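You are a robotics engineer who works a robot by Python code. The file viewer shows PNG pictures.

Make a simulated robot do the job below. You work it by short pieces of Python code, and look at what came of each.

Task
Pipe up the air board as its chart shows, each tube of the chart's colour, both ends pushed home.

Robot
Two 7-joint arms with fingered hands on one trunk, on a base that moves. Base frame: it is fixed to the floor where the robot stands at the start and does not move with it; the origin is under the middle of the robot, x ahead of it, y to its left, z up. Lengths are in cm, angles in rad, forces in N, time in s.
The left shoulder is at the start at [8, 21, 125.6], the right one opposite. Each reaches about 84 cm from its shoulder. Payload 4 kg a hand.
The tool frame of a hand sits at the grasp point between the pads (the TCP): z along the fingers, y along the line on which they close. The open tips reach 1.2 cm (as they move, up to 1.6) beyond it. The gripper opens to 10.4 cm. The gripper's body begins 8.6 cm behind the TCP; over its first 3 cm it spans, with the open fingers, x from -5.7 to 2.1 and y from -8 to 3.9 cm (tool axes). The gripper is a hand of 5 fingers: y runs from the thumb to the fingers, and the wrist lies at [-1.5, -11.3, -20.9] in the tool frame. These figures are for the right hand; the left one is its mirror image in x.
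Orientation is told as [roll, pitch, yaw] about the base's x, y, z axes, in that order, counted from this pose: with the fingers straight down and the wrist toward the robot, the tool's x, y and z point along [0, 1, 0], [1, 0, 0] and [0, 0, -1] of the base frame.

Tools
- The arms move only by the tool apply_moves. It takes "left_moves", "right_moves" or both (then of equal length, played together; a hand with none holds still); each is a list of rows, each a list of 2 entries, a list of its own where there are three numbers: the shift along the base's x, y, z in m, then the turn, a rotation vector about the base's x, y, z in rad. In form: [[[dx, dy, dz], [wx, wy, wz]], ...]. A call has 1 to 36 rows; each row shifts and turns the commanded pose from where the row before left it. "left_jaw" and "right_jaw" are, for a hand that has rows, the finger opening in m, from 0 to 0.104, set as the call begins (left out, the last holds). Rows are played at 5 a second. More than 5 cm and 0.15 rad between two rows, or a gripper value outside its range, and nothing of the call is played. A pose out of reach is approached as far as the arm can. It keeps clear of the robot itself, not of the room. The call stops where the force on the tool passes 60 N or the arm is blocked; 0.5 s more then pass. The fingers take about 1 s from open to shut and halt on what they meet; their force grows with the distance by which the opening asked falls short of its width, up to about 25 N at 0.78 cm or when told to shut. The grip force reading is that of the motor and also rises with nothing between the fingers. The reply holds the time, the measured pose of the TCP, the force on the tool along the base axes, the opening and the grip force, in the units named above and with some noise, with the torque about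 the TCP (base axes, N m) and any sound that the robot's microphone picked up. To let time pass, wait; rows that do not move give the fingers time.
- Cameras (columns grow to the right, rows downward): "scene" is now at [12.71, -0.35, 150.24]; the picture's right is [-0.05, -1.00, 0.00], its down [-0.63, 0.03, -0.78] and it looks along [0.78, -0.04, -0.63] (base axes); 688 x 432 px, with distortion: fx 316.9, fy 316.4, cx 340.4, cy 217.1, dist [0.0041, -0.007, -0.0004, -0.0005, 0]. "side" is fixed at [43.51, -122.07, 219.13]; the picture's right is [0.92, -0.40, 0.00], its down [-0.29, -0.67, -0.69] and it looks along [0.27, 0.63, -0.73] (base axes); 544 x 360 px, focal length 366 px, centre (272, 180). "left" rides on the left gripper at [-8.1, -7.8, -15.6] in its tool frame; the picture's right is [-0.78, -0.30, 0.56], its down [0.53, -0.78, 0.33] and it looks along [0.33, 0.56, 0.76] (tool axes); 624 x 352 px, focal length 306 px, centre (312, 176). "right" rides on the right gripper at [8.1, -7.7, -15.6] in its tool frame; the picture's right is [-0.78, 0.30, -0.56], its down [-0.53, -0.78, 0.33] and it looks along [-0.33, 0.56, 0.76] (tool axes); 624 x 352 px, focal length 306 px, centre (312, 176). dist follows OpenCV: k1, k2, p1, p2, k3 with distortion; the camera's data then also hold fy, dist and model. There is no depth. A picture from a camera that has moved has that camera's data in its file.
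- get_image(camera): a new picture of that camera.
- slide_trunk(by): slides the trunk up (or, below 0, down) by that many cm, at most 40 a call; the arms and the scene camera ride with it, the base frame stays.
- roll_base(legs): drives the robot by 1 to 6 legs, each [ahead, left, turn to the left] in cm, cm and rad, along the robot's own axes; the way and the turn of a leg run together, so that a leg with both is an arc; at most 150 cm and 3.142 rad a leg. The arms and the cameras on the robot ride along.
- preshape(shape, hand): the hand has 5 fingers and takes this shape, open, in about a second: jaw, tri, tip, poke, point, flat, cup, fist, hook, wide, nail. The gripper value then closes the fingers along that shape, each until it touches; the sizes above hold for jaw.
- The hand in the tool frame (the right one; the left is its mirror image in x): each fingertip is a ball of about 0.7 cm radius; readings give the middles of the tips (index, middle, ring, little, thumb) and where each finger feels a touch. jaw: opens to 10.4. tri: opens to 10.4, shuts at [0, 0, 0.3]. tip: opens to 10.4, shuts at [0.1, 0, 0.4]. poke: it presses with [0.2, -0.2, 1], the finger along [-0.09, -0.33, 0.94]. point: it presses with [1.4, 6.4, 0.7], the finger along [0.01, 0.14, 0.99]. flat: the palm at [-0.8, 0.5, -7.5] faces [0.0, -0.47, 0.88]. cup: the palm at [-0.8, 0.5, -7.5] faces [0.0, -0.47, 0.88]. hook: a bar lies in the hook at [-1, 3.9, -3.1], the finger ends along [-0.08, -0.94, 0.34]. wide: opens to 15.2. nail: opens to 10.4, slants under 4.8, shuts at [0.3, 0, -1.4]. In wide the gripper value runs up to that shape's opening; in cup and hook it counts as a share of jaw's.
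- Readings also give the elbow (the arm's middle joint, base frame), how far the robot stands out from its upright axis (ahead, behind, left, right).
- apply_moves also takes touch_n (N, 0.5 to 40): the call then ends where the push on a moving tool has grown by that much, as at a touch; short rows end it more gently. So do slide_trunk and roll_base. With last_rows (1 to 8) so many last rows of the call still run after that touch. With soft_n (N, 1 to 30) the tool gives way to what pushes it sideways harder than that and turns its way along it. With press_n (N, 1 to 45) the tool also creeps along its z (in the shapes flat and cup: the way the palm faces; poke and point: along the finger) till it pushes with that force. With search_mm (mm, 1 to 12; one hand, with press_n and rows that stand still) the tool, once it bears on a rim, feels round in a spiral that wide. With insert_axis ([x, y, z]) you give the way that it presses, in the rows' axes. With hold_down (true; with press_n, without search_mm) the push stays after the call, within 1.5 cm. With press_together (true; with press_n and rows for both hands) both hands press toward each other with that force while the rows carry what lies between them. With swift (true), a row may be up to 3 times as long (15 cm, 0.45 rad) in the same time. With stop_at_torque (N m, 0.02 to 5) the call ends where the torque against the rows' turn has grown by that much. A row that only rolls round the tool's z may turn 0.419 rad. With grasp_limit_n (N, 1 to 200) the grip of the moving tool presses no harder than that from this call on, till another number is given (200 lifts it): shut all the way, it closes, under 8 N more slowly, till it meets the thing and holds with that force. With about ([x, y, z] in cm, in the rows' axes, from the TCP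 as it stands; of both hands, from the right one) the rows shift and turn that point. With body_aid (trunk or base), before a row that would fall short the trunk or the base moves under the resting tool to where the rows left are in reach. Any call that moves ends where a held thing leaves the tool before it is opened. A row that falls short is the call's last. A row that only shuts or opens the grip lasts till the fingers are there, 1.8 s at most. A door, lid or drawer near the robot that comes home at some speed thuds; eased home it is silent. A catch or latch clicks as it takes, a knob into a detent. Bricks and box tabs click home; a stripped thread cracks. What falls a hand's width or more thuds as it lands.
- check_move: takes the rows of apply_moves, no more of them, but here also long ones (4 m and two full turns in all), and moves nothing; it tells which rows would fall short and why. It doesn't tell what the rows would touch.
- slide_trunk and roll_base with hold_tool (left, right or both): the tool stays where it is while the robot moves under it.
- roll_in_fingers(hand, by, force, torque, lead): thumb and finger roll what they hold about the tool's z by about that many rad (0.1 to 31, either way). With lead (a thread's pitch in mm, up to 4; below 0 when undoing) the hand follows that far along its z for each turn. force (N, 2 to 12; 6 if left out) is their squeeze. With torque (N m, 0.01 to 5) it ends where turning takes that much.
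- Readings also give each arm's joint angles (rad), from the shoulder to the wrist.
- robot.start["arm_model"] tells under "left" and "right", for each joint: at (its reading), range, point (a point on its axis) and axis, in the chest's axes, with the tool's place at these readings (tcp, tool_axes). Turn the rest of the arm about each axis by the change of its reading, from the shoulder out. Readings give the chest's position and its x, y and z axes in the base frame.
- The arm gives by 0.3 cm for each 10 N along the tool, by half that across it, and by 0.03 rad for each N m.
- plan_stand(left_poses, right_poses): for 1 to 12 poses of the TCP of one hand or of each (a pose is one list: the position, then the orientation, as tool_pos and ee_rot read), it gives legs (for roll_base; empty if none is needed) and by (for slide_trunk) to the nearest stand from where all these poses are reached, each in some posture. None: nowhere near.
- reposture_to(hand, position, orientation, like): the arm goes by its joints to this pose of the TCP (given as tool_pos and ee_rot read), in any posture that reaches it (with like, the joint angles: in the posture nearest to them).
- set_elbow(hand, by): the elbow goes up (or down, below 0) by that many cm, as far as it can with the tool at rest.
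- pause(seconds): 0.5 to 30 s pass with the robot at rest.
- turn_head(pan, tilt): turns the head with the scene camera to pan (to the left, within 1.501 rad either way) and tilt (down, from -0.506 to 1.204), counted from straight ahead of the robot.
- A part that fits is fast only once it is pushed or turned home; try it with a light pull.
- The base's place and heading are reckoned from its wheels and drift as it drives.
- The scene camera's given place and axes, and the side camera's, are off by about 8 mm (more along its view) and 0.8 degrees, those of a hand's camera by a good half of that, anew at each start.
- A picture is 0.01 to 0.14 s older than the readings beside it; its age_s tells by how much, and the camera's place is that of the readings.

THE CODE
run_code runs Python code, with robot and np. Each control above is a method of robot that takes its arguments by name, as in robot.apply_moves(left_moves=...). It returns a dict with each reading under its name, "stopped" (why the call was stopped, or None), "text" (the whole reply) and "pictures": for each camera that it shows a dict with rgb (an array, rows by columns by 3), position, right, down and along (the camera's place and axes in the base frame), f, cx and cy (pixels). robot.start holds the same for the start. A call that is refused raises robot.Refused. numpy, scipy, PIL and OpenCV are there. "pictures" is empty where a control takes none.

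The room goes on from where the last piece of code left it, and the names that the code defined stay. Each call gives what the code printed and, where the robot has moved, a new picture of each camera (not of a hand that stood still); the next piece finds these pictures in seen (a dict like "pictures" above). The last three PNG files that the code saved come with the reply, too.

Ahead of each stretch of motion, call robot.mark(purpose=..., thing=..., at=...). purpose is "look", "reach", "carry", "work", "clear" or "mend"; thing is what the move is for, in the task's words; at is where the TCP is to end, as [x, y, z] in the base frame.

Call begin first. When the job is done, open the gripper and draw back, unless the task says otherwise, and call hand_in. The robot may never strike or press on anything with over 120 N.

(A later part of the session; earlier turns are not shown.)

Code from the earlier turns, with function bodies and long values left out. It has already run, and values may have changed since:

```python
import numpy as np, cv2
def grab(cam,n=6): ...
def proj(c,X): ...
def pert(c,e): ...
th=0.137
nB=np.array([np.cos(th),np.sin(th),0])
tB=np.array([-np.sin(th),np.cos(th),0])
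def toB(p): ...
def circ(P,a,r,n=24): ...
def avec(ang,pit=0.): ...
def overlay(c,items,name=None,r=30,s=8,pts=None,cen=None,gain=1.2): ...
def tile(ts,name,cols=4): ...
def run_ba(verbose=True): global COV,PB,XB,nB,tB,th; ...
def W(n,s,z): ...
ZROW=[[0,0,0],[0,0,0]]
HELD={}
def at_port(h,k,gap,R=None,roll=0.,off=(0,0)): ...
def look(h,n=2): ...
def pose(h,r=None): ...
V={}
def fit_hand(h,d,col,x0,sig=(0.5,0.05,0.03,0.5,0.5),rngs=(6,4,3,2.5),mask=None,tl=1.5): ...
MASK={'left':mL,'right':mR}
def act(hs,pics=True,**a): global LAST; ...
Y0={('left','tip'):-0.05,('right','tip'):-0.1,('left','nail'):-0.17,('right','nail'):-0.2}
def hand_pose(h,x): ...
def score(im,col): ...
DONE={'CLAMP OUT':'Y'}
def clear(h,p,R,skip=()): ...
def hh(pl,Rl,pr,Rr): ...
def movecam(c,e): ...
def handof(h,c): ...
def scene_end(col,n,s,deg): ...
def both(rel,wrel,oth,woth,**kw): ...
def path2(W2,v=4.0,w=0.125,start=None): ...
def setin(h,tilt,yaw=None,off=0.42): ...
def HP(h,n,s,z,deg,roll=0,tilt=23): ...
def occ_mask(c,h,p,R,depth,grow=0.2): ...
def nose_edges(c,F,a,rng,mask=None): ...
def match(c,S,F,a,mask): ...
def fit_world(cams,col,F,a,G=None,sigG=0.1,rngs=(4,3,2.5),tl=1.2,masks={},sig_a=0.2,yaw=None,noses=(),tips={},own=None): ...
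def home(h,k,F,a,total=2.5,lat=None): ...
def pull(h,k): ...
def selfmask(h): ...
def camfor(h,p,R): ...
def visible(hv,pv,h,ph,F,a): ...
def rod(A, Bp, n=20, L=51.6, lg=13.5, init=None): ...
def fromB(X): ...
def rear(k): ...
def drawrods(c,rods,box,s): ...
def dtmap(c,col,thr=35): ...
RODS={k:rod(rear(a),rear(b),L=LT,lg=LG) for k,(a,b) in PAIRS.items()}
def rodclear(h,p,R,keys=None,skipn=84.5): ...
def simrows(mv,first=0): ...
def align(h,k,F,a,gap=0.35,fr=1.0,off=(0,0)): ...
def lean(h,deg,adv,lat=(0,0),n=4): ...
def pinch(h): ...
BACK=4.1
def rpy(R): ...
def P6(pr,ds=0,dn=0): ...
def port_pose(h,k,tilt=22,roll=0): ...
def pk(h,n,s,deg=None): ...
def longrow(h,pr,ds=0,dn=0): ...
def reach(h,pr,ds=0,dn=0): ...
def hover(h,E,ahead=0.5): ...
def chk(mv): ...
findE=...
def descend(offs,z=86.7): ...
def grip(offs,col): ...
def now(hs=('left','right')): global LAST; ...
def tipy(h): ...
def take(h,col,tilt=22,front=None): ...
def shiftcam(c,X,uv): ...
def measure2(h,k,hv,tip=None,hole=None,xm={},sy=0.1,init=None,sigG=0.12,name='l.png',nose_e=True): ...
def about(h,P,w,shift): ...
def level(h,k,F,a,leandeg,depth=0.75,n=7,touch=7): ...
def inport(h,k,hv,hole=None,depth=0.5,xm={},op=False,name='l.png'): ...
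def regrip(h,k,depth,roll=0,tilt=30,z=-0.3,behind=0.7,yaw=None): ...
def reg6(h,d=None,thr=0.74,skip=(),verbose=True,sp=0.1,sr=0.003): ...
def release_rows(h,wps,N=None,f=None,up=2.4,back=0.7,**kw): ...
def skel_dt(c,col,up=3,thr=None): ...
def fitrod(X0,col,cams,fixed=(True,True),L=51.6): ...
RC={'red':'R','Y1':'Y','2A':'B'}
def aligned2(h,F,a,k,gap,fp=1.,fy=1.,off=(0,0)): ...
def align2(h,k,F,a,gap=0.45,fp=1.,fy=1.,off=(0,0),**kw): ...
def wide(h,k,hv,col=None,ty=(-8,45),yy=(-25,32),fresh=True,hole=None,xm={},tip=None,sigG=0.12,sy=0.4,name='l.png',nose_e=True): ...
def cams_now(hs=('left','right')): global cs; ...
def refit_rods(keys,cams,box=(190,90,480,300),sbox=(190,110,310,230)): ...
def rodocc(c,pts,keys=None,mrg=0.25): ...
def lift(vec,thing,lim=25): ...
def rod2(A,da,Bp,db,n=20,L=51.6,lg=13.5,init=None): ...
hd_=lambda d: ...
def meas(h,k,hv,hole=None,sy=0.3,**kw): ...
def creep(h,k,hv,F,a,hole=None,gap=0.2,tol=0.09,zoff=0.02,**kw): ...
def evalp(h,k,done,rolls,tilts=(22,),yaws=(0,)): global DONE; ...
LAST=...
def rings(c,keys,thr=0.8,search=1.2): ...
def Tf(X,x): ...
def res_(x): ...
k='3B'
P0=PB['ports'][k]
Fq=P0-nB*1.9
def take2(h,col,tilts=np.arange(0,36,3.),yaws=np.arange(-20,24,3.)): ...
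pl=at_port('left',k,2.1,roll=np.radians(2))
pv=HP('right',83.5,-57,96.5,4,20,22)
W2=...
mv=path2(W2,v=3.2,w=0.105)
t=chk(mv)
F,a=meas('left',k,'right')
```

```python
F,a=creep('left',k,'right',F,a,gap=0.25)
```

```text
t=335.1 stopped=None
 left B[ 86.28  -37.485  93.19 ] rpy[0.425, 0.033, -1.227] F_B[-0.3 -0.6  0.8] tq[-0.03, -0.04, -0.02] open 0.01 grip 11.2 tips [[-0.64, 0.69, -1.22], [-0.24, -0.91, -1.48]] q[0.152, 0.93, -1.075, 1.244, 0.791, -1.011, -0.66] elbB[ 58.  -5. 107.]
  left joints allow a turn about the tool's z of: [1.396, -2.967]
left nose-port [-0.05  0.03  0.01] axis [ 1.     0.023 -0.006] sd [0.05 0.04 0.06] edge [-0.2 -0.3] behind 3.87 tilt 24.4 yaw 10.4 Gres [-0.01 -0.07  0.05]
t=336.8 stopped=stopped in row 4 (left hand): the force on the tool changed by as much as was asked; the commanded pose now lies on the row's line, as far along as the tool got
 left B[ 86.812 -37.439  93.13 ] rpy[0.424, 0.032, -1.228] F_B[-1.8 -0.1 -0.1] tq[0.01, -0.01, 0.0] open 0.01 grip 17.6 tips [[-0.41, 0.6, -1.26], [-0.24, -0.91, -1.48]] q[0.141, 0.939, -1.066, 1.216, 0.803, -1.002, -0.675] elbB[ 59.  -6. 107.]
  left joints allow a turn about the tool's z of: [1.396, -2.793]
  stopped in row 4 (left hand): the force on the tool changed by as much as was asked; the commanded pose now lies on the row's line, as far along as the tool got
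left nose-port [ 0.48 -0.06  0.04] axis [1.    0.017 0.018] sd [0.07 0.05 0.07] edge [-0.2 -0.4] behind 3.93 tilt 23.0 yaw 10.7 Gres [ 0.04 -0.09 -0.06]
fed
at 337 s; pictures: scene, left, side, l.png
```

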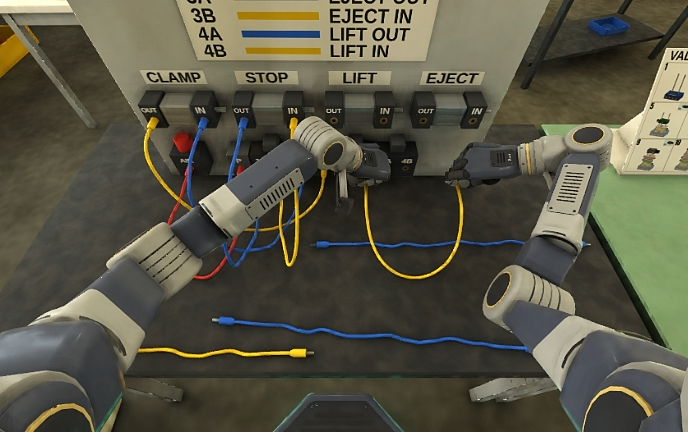

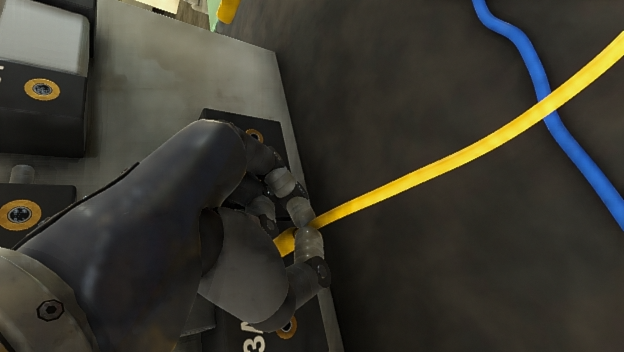

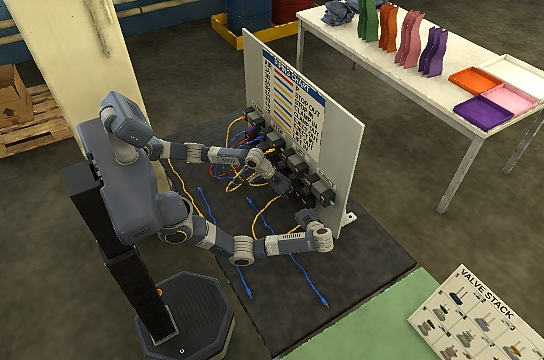

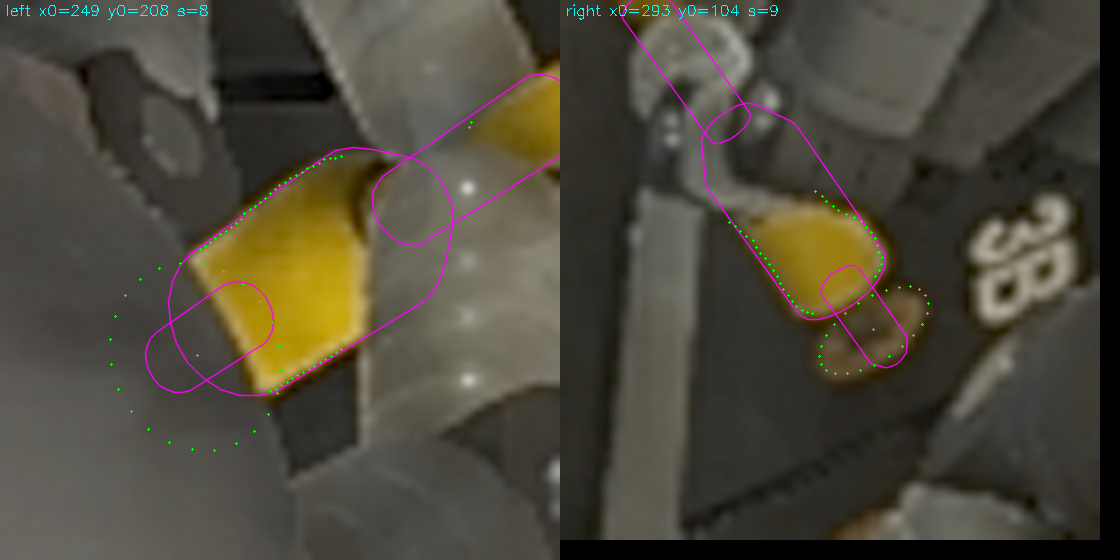

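```python
ok=home('left',k,F,a,lat=(0.07,0.0));print(ok)
if ok: r=pull('left',k)
F,a,M=inport('left',k,'right',depth=1.35 if ok else 0.8)
```

```text
t=339.2 stopped=None
 left B[ 88.272 -37.684  93.03 ] rpy[0.419, 0.037, -1.234] F_B[-22.8  -0.1  -1.7] tq[0.05, -0.23, -0.07] open 0.12 grip 24.5 tips [[-0.4, 0.49, -1.44], [-0.28, -0.82, -1.63]] q[0.099, 0.976, -1.042, 1.108, 0.859, -0.974, -0.74] elbB[ 59.  -7. 108.]
  left_mean force: [-21.17, -2.91, -1.88]
  left_touch: [[0.1, 0.25, -0.99], None, None, None, None]
  right_mean force: [-0.39, 0.19, 0.11]
  left joints allow a turn about the tool's z of: [1.047, -2.618]
  heard: snap
True
t=340.5 stopped=None
 left B[ 87.47 -37.43  93.17] rpy[0.425, 0.031, -1.224] F_B[ 4.6 -0.6 -0.9] tq[0.03, 0.05, -0.02] open 0.00 grip 25.0 tips [[-0.39, 0.62, -1.27], [-0.3, -0.81, -1.35]] q[0.133, 0.946, -1.052, 1.192, 0.808, -0.997, -0.693] elbB[ 59.  -6. 108.]
  left_mean force: [4.08, -0.84, -0.99]
  right_mean force: [-0.15, -0.03, -0.53]
  left joints allow a turn about the tool's z of: [1.222, -2.793]
left depth 1.59 axis [0.997 0.054 0.061] rear [-2.52 -0.07 -0.16] tips mid [-4.19  0.06  0.2 ] edge [-0.3 -0.3]
at 341 s; pictures: scene, left, side, l.png
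```

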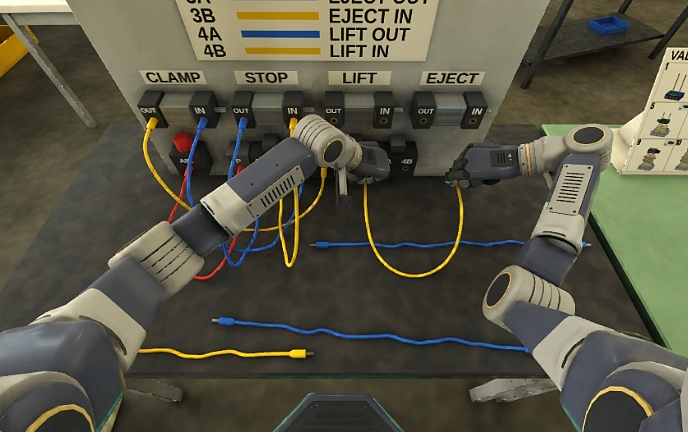

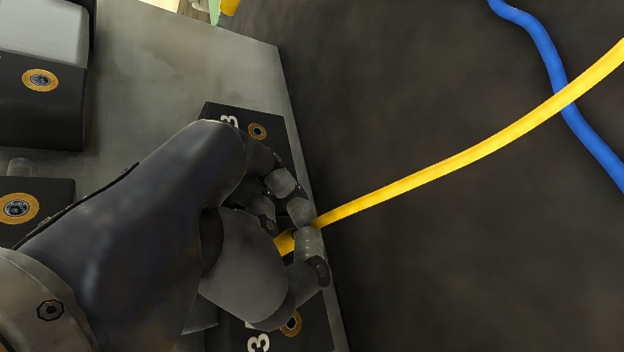

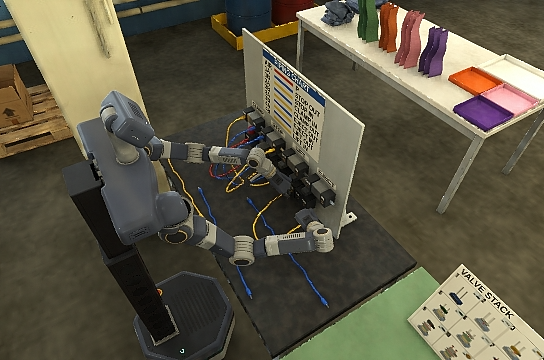

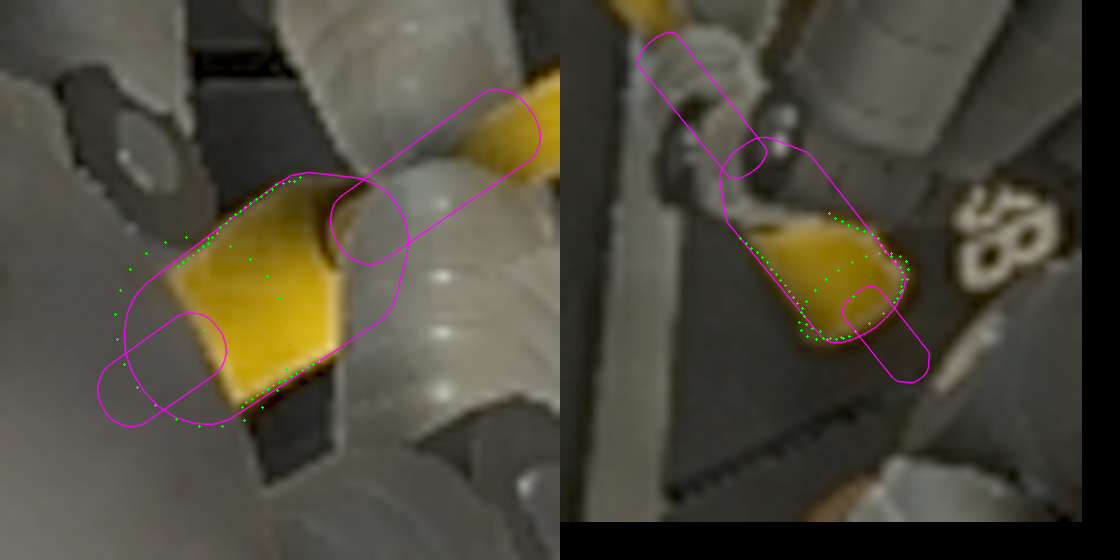

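```python
DONE['3B']='Y'
V['right']=look('right',3);tile([take2('right','Y')],'l.png')
k='EJECT IN';P0=PB['ports'][k];Fq=P0-nB*1.9
pr=at_port('right',k,2.1);pr2=at_port('right',k,0.5);ph=at_port('right',k,-1.4);print(clear('right',*ph).round(1)[:7],reach('right',ph))
for q in [(83,-40,107,6,-18),(83,-40,105,6,-12),(83,-41,104,8,-8),(82,-41,103,10,-5),(83,-41,106,10,-10),(83,-42,102,6,-5)]:
    pv=HP('left',*q,22)
    print(q,visible('left',pv,'right',pr2,Fq,nB),clear('left',*pv).round(1).min(),rodclear('left',*pv,keys=['1B']),'%.1f'%hh(*pv,*pr2),reach('left',pv)[:20])
```

```text
right start 27.0 -2.0 4.3 in hand: tilt,yaw [22. -4.] y,off,front,edge [-0.15  0.35  4.33 -0.18]
[11.8 56.1 57.  12.6  1.5  5.8 21. ] every row is in reach
(83, -40, 107, 6, -18) ([1, 1, 1, 1, 1, 0], array([275., 112.]), 'dist 35 elev 14 az 35') 4.3 {'1B': 10.2} 10.7 every row is in reac
(83, -40, 105, 6, -12) ([1, 1, 1, 1, 1, 0], array([241.,  98.]), 'dist 34 elev 13 az 36') 4.0 {'1B': 10.0} 10.6 every row is in reac
(83, -41, 104, 8, -8) ([1, 1, 1, 1, 1, 0], array([220.,  91.]), 'dist 32 elev 13 az 39') 4.0 {'1B': 10.9} 9.7 every row is in reac
(82, -41, 103, 10, -5) ([1, 1, 1, 1, 1, 0], array([199.,  87.]), 'dist 32 elev 12 az 41') 4.9 {'1B': 11.1} 10.0 every row is in reac
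(83, -41, 106, 10, -10) ([1, 1, 1, 1, 1, 0], array([248.,  94.]), 'dist 33 elev 17 az 39') 4.0 {'1B': 11.8} 9.3 every row is in reac
(83, -42, 102, 6, -5) ([1, 1, 1, 1, 1, 0], array([187.,  96.]), 'dist 31 elev 10 az 39') 4.0 {'1B': 10.7} 9.0 every row is in reac
at 341 s; pictures: scene, side, l.png
```

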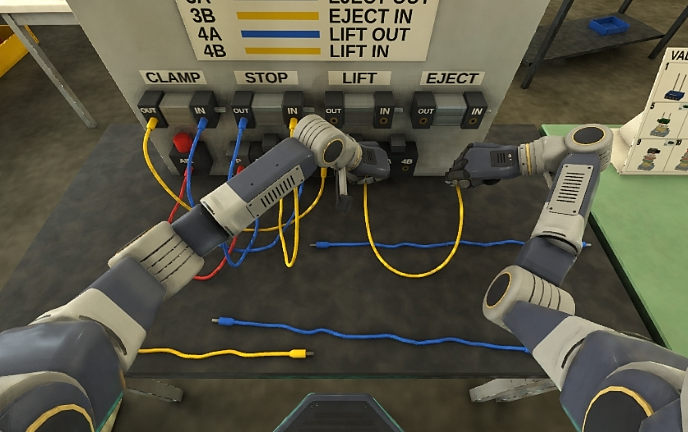

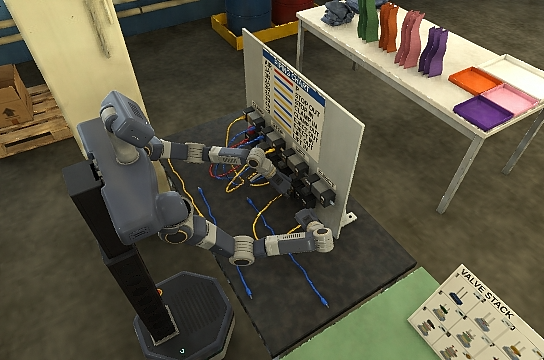

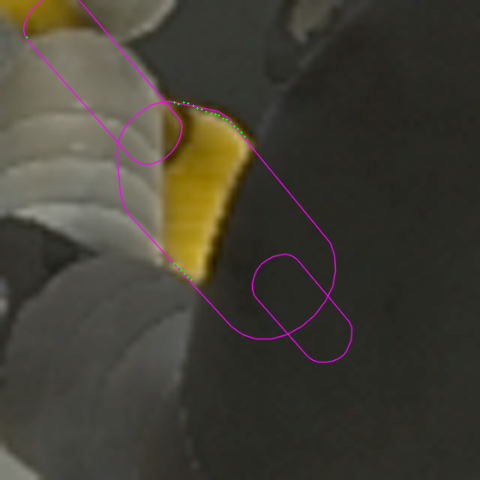

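```python
pv=HP('left',82.8,-39.5,104.5,6,-8,23)
mv=both('left',[pv],'right',[HP('right',82.3,-58,103,4,8,23),pr],v=2.4,w=0.07)
simrows(mv,first=3);t=chk(mv)
if 'every row' in t:
    robot.mark(purpose='carry',thing='yellow tube to EJECT IN',at=pr[0].round(1).tolist())
    r=act(['left','right'],**mv,left_jaw=0.013,grasp_limit_n=19)
    F,a=wide('right',k,'left')
    reg6('right',skip=(k,));reg6('left')
```

```text
left board 0.3 table 7.4 plugs 0.2 rods {'Y1': (8.0, 3), '2A': (12.1, 3), 'red': (24.8, 3), '1A': (14.7, 3), '1B': (7.0, 3)} step 2.4 0.056
right board 4.4 table 10.5 plugs 17.6 rods {'Y1': (28.4, 3), '2A': (32.8, 3), 'red': (45.8, 3), '1A': (41.2, 3), '1B': (30.2, 3)} step 1.8 0.054
hands 11.0; 8 rows: every row is in reach
t=342.5 stopped=None
 left B[ 83.408 -39.678 103.47 ] rpy[0.402, -0.138, -1.334] F_B[0.2 0.1 0.2] tq[0.02, 0.0, 0.01] open 1.36 grip 0.1 tips [[-0.35, 1.4, -1.31], [-0.19, -1.42, -1.45]] q[0.188, 0.997, -0.958, 1.436, 0.972, -1.124, -0.684] elbB[ 59.  -4. 109.]
 right B[ 83.739 -58.486 106.8  ] rpy[-0.383, 0.0, 1.78] F_B[-0.3  0.  -0.1] tq[-0.02, -0.03, 0.0] open 0.00 grip 8.3 tips [[0.39, 0.63, -1.31], [0.28, -0.97, -1.47]] q[0.529, 0.97, -0.227, 1.281, 1.038, -1.957, -1.609] elbB[ 56. -65. 107.]
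  left joints allow a turn about the tool's z of: [2.443, -3.84]
  right joints allow a turn about the tool's z of: [5.411, -1.92]
search [[5.8, 19.0, -4.0, 4.5], [5.7, 19.0, -1.0, 4.5], [5.6, 19.0, 2.0, 4.5]]
right nose-port [-2.19 -0.36  0.41] axis [ 0.997 -0.051  0.062] sd [0.06 0.1  0.04] edge [-0.2 -0.4] behind 4.33 tilt 18.5 yaw -6.7 Gres [ 0.   -0.03  0.  ]
right reg 2 rings 3 plugs dB [0.02 0.04 0.06] mrad [ 4.1 -1.2  0.2]
left reg 3 rings 0 plugs dB [-0.01  0.06  0.04] mrad [ 0.8 -1.2  0. ]
at 343 s; pictures: scene, right, left, side, l.png
```

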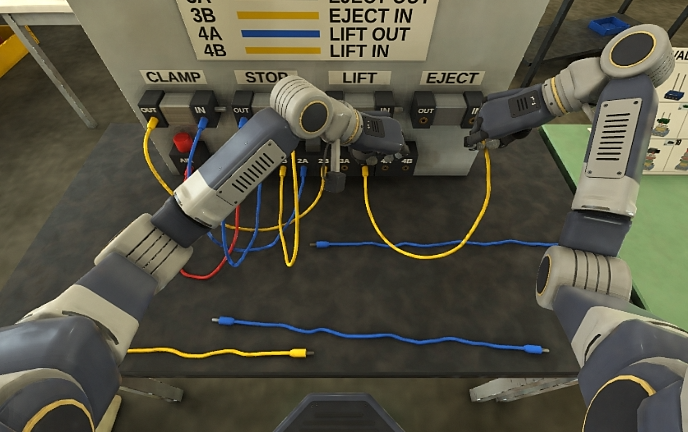

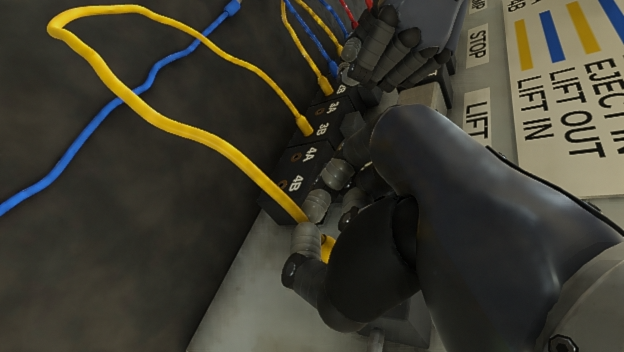

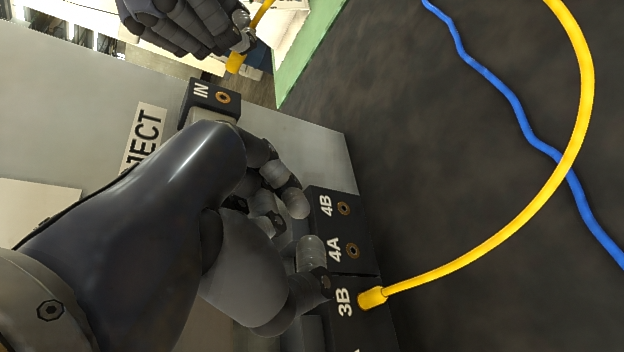

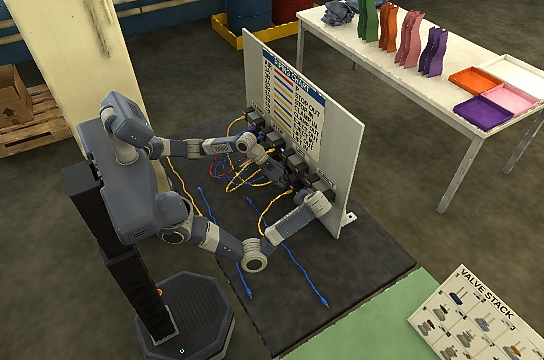

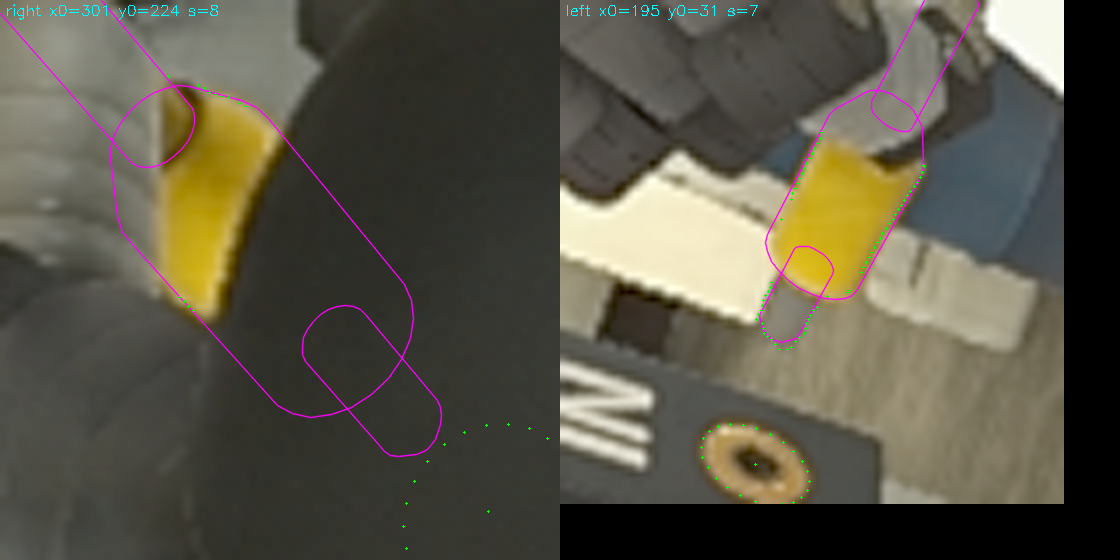

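```python
r=align2('right',k,F,a,gap=0.5,fp=0.6,fy=0.7)
V['right']=look('right',4);V['left']=look('left',6)
F,a=measure2('right',k,'left',sy=0.2)
V['scene']=grab('scene',8);cs=reg6('scene',thr=0.85)
tile([overlay(cs,[(F,a)],r=20,s=14,gain=1.5,cen=proj(cs,F)[0],pts=proj(cs,circ(P0,nB,0.83)))],'a.png')
```

```text
axis after [ 1.    -0.015  0.025] clear at home [11.7 56.1 57.  12.5  1.2  5.7]
t=344.0 stopped=None
 right B[ 85.266 -58.256 106.31 ] rpy[-0.345, -0.008, 1.815] F_B[-1.   0.3 -0.1] tq[-0.01, -0.02, 0.02] open 0.00 grip 9.2 tips [[0.39, 0.63, -1.31], [0.28, -0.97, -1.47]] q[0.59, 1.058, -0.408, 1.143, 1.175, -1.873, -1.616] elbB[ 56. -67. 109.]
  right joints allow a turn about the tool's z of: [5.236, -1.745]
right nose-port [-0.51  0.13 -0.1 ] axis [1.    0.007 0.026] sd [0.06 0.11 0.04] edge [-0.2 -0.4] behind 4.31 tilt 18.4 yaw -5.5 Gres [-0.01  0.01 -0.03]
scene reg 3 rings 0 plugs dB [-0.    0.01  0.01] mrad [ 0.4 -0.2  0.7]
at 344 s; pictures: scene, right, side, l.png, a.png
```

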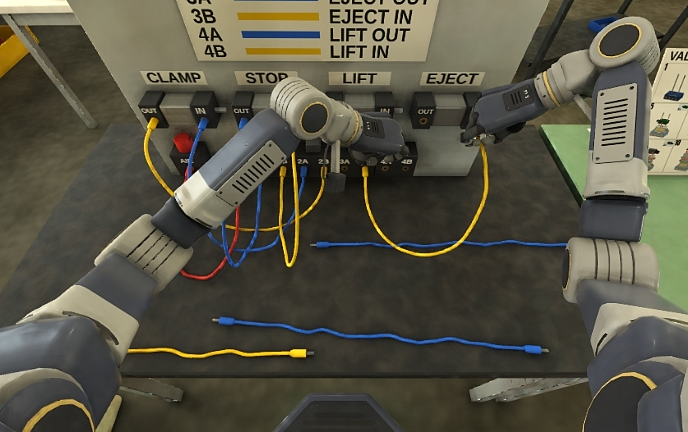

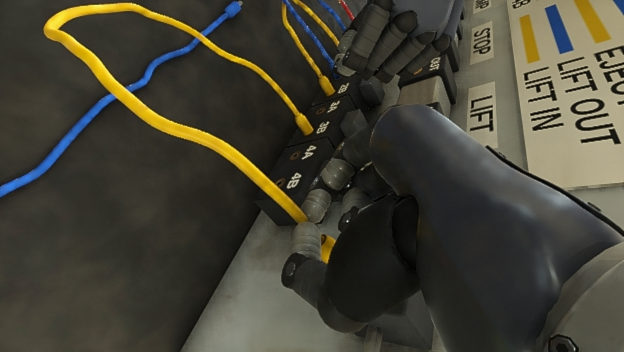

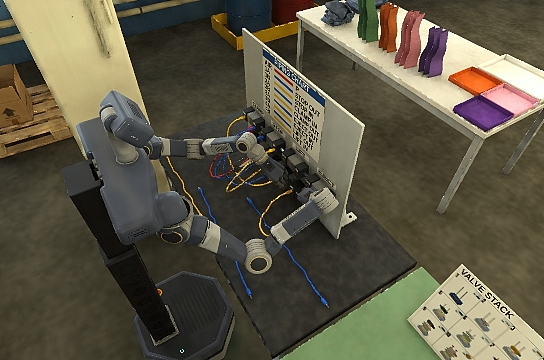

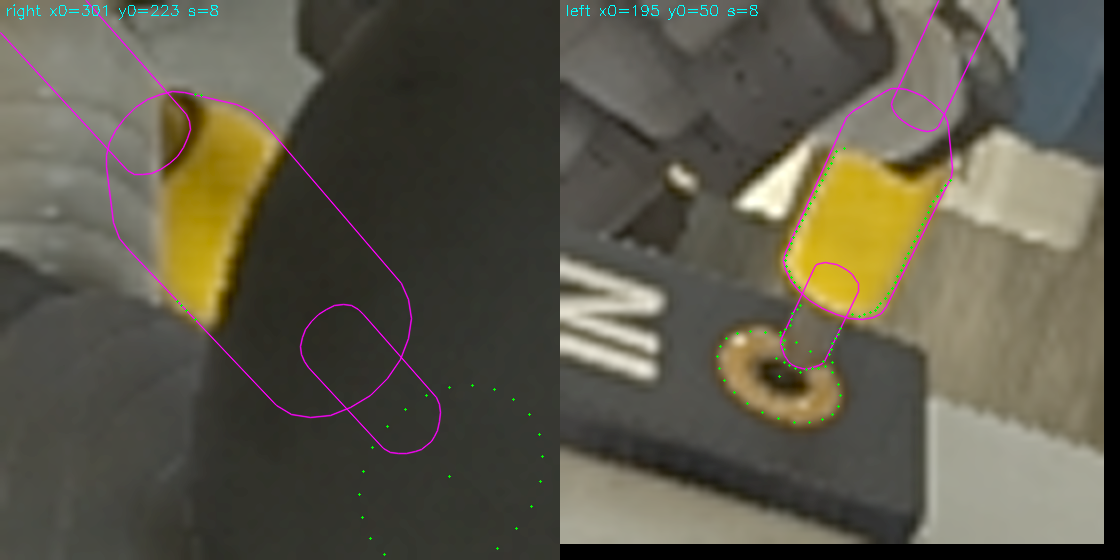

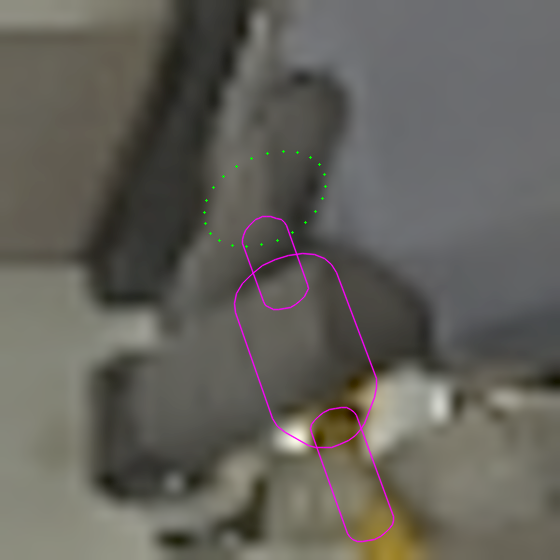

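```python
def meas(h,k,hv,hole=None,sy=0.2,nose_e=False,**kw):
    V[h]=look(h,3);V[hv]=look(hv,6);return measure2(h,k,hv,hole=hole,sy=sy,nose_e=nose_e,**kw)
F,a=creep('right',k,'left',F-tB*0.03,a,gap=0.25)
```

```text
t=344.9 stopped=None
 right B[ 85.475 -58.275 106.63 ] rpy[-0.345, -0.008, 1.815] F_B[-1.1 -0.4 -1.6] tq[-0.04, 0.0, -0.04] open 0.00 grip 8.7 tips [[0.39, 0.63, -1.31], [0.28, -0.97, -1.47]] q[0.586, 1.07, -0.405, 1.127, 1.175, -1.874, -1.621] elbB[ 56. -67. 110.]
  right joints allow a turn about the tool's z of: [5.236, -1.571]
right nose-port [-0.31 -0.08  0.11] axis [1.    0.001 0.01 ] sd [0.06 0.11 0.06] edge [-0.2 -0.3] behind 4.28 tilt 19.3 yaw -5.8 Gres [ 0.   -0.    0.01]
t=346.6 stopped=stopped in row 5 (right hand): the force on the tool changed by as much as was asked; the commanded pose now lies on the row's line, as far along as the tool got
 right B[ 86.331 -58.435 106.42 ] rpy[-0.347, -0.008, 1.815] F_B[-0.7 -1.1  0. ] tq[0.0, -0.03, -0.04] open 0.00 grip 14.5 tips [[0.54, 0.53, -1.29], [0.41, -0.99, -1.45]] q[0.574, 1.086, -0.405, 1.089, 1.169, -1.859, -1.637] elbB[ 57. -67. 110.]
  right joints allow a turn about the tool's z of: [5.236, -1.571]
  stopped in row 5 (right hand): the force on the tool changed by as much as was asked; the commanded pose now lies on the row's line, as far along as the tool got
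right nose-port [ 0.47 -0.16 -0.04] axis [ 0.997 -0.076  0.012] sd [0.07 0.12 0.05] edge [-0.2 -0.4] behind 4.31 tilt 19.1 yaw -10.2 Gres [ 0.02 -0.34 -0.14]
fed
at 347 s; pictures: scene, right, side, l.png
```

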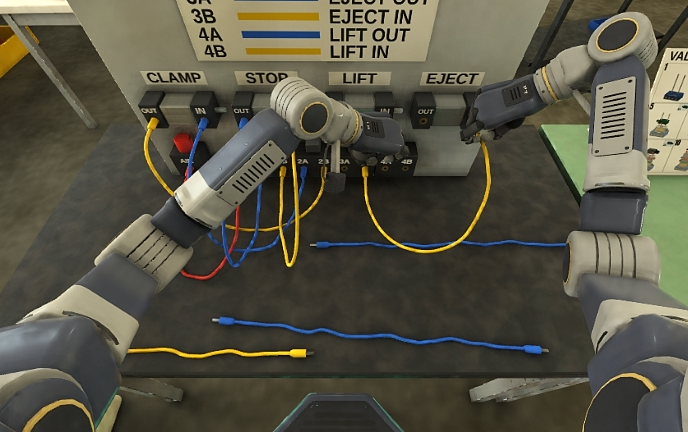

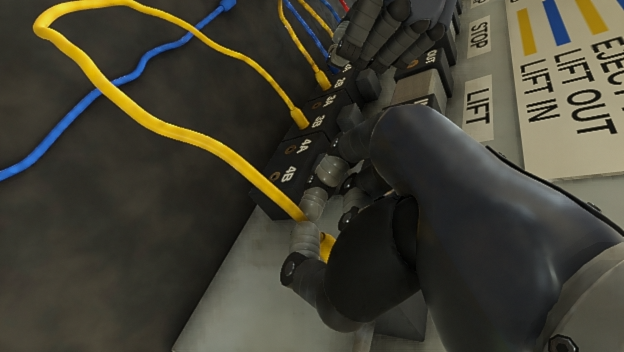

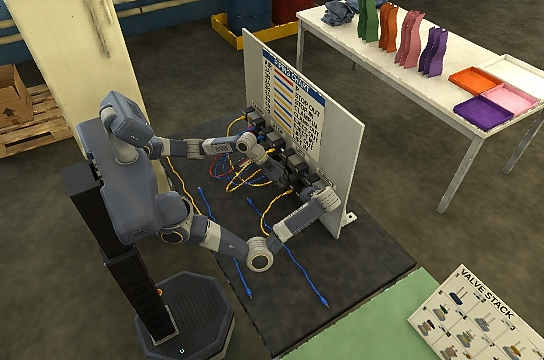

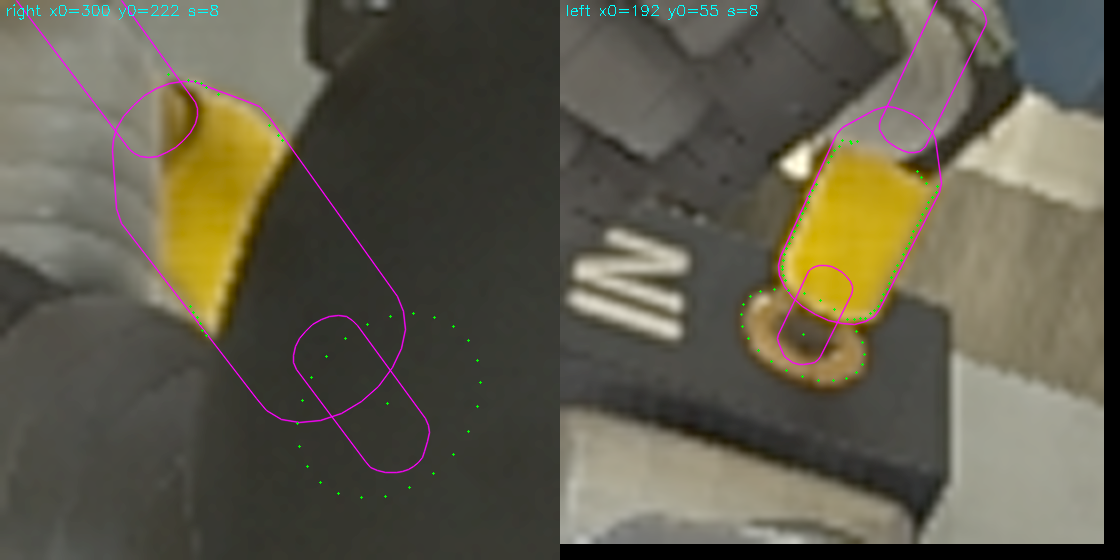

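```python
ok=home('right',k,P0+nB*(0.42-1.4),nB,lat=(0.03,0.02));print(ok)
if ok: r=pull('right',k)
HELD['right']['a']=pose('right')[1].T@nB
F,a,M=inport('right',k,'left',depth=1.35 if ok else 0.8)
```

```text
t=349.1 stopped=None
 right B[ 87.979 -58.283 106.43 ] rpy[-0.34, -0.008, 1.818] F_B[-23.6  -0.5  -1.9] tq[0.02, -0.27, -0.04] open 0.12 grip 24.6 tips [[0.43, 0.63, -1.42], [0.36, -0.86, -1.62]] q[0.532, 1.147, -0.408, 0.955, 1.159, -1.824, -1.684] elbB[ 58. -66. 112.]
  left_mean force: [0.24, -0.02, 0.26]
  right_mean force: [-23.04, -3.25, -2.26]
  right joints allow a turn about the tool's z of: [5.061, -1.396]
  heard: snap
True
t=350.3 stopped=None
 right B[ 87.081 -58.278 106.47 ] rpy[-0.349, -0.007, 1.812] F_B[ 6.8 -0.5 -1.4] tq[0.01, 0.06, 0.02] open 0.00 grip 24.8 tips [[0.43, 0.6, -1.26], [0.3, -0.86, -1.53]] q[0.562, 1.094, -0.4, 1.072, 1.162, -1.85, -1.641] elbB[ 57. -67. 110.]
  left_mean force: [0.35, -0.19, -0.02]
  right_mean force: [6.45, 0.15, -0.21]
  right joints allow a turn about the tool's z of: [5.236, -1.571]
right depth 1.54 axis [ 0.994 -0.105 -0.008] rear [-2.56  0.32 -0.05] tips mid [-4.65  0.26  0.15] edge [-0.4 -0.2]
at 350 s; pictures: scene, right, side, l.png
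```

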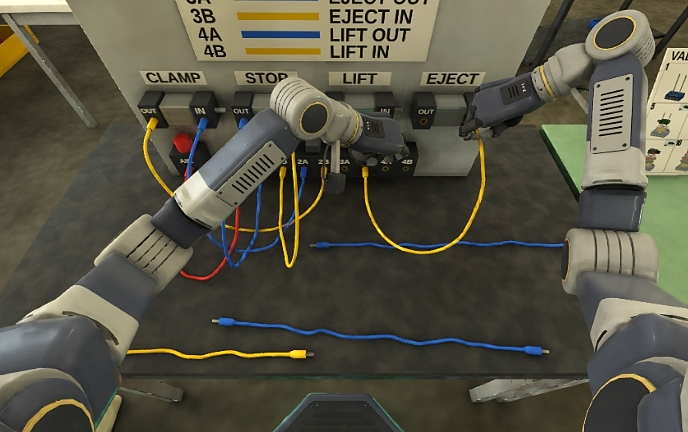

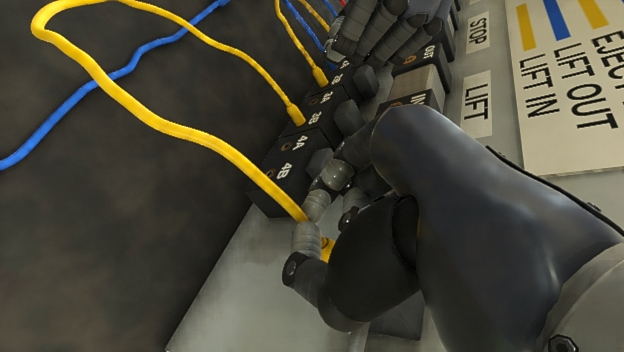

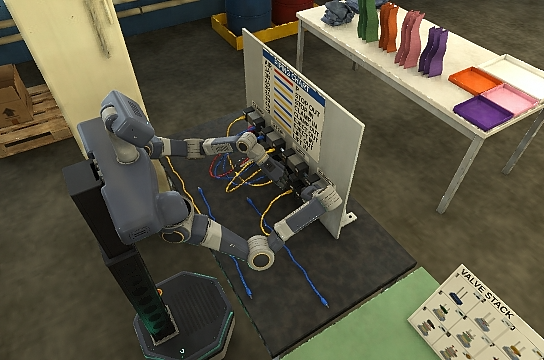

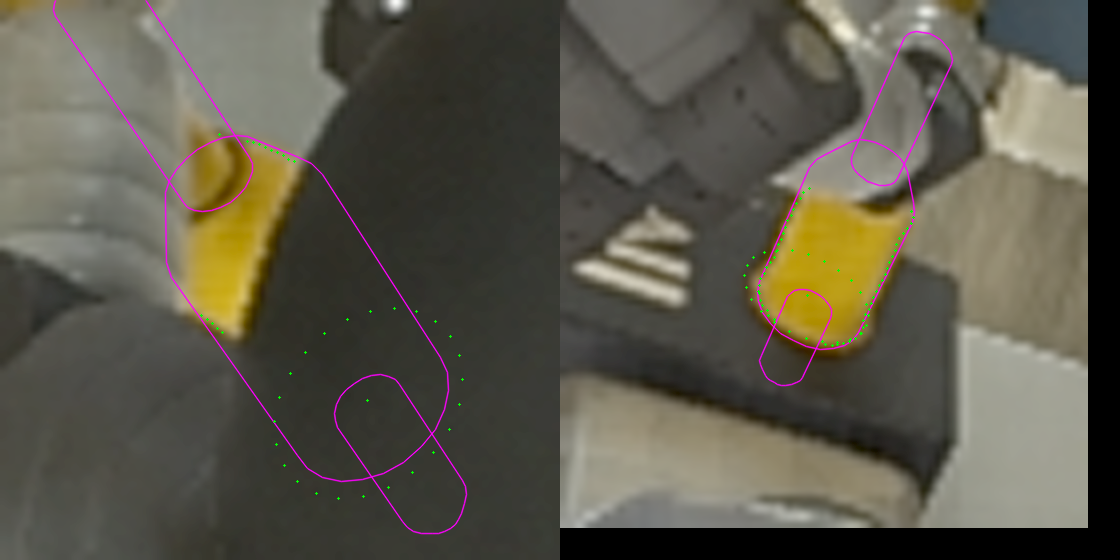

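```python
DONE['EJECT IN']='Y';LIVE=['Y1','2A','1A','1B','3B'];RC['3B']='Y'
C=cams_now();refit_rods(['3B'],C,box=(230,90,520,300))
EL=scene_end('B',74.3,-27.9,90);ER=(W(74.42,-86.45,PB['zt']),th+np.radians(-90))
hl=hover('left',EL);hr=hover('right',ER)
mv=both('right',[HP('right',81,-68,108,-32,0,23),hr],'left',[HP('left',77.5,-35,100.5,50,-3,25),hl],v=3.4,w=0.11)
simrows(mv,first=3)
G=toB(EL[0]-avec(EL[1])*BACK);pp=HP('left',G[0],G[1],86.8,np.degrees(EL[1]-th),tilt=25);print(rodclear('left',*pp))
```

```text
scene reg 4 rings 0 plugs dB [-0.02  0.01  0.04] mrad [ 0.8 -0.2  0.6]
3B [[82.7, -37.6, 93.1], [77.7, -39.0, 91.4], [73.1, -41.8, 90.9], [70.0, -46.1, 91.4], [69.4, -51.1, 92.8], [70.7, -55.0, 96.2], [73.6, -57.0, 100.4], [77.7, -58.3, 103.9], [82.5, -58.2, 106.8]]
scene: front [ 74.27 -26.45  86.74] heading 92.5 rms 0.30 neck [ 74.45 -30.55  86.74]
right board 1.1 table 4.4 plugs 0.7 rods {'Y1': (31.8, 3), '2A': (35.9, 3), '1A': (41.9, 3), '1B': (31.7, 3), '3B': (1.6, 3)} step 3.2 0.112
left board 4.6 table 4.5 plugs 9.6 rods {'Y1': (4.6, 18), '2A': (6.7, 18), '1A': (13.6, 18), '1B': (4.4, 17), '3B': (5.2, 15)} step 1.5 0.086
hands 11.5; 19 rows: every row is in reach
{'Y1': 4.0, '2A': 6.0, '1A': 13.1, '1B': 6.7, '3B': 3.6}
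at 350 s; pictures: scene, side, a.png
```

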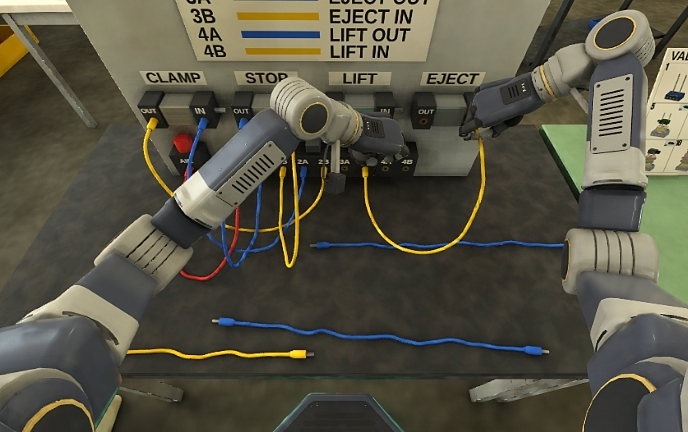

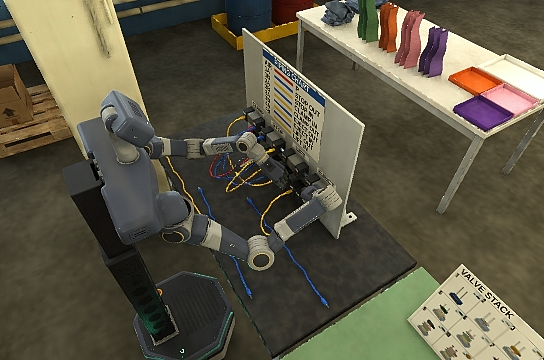

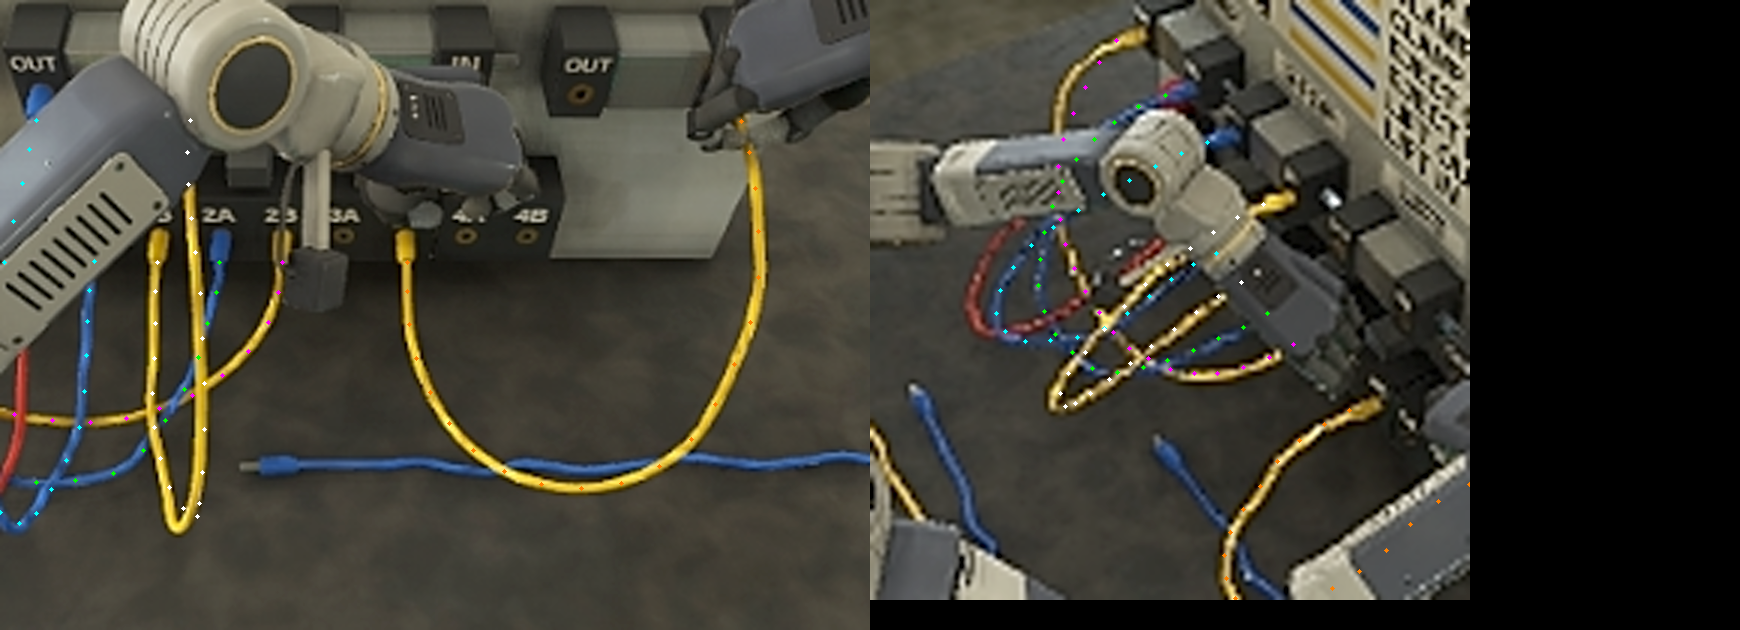

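```python
mv=both('right',[HP('right',81.5,-67,109.3,-28,0,23),hr],'left',[HP('left',77.5,-35,100.5,50,-3,25),hl],v=3.4,w=0.11,up=2.7)
t=chk(mv);print(t)
if 'every row' in t:
    robot.mark(purpose='reach',thing='blue tube for 3A and EJECT OUT',at=hl[0].round(1).tolist())
    r=act(['left','right'],**mv,right_jaw=0.013)
    ims=findE('left','B',EL)+findE('right','B',ER)
    tile(ims,'l.png',cols=4)
```

```text
Traceback (most recent call last):
  File "code236", line 1, in <module>
    mv=both('right',[HP('right',81.5,-67,109.3,-28,0,23),hr],'left',[HP('left',77.5,-35,100.5,50,-3,25),hl],v=3.4,w=0.11,up=2.7)
  File "code99", line 11, in both
    b=path(*pose(oth),woth,**kw);n=max(len(a),len(b))
TypeError: path() got an unexpected keyword argument 'up'
at 350 s; pictures: none, as the robot has not moved
```

```python
mv=both('right',[HP('right',81.5,-67,109.5,-28,0,23),hr],'left',[HP('left',77.5,-35,100.5,50,-3,25),hl],v=3.4,w=0.11)
t=chk(mv);print(t)
if 'every row' in t:
    robot.mark(purpose='reach',thing='blue tube for 3A and EJECT OUT',at=hl[0].round(1).tolist())
    r=act(['left','right'],**mv,right_jaw=0.013)
    ims=findE('left','B',EL)+findE('right','B',ER)
    tile(ims,'l.png',cols=4)
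```

```text
every row is in reach
t=354.7 stopped=None
 left B[ 74.129 -29.016  90.37 ] rpy[0.437, 0.002, 0.181] F_B[-0.6  0.4 -0.1] tq[0.0, 0.02, -0.03] open 1.36 grip 0.0 tips [[-0.35, 1.4, -1.31], [-0.19, -1.42, -1.45]] q[-0.068, 0.642, -1.058, 1.504, -0.222, -1.855, 0.857] elbB[ 53. -10. 101.]
 right B[ 74.392 -84.096  90.   ] rpy[-0.438, 0.012, 0.145] F_B[-0.3 -0.2  0.3] tq[0.03, -0.02, 0.01] open 1.39 grip 0.0 tips [[0.35, 1.38, -1.32], [0.21, -1.44, -1.63]] q[1.019, 0.403, -0.398, 1.562, 0.225, -1.178, -0.752] elbB[ 40. -61.  98.]
  left joints allow a turn about the tool's z of: [2.967, -1.571]
  right joints allow a turn about the tool's z of: [3.491, -2.793]
left reg 1 rings 3 plugs dB [0.04 0.1  0.02] mrad [ 1.5  0.9 -1. ]
left neck [ 74.43 -30.56  86.74] heading 91.5 rms 0.21 edge -0.16 n=160
right no ports
right neck [ 74.28 -82.38  86.74] heading -90.0 rms 0.20 edge -0.14 n=167
at 355 s; pictures: scene, right, left, side, l.png
```

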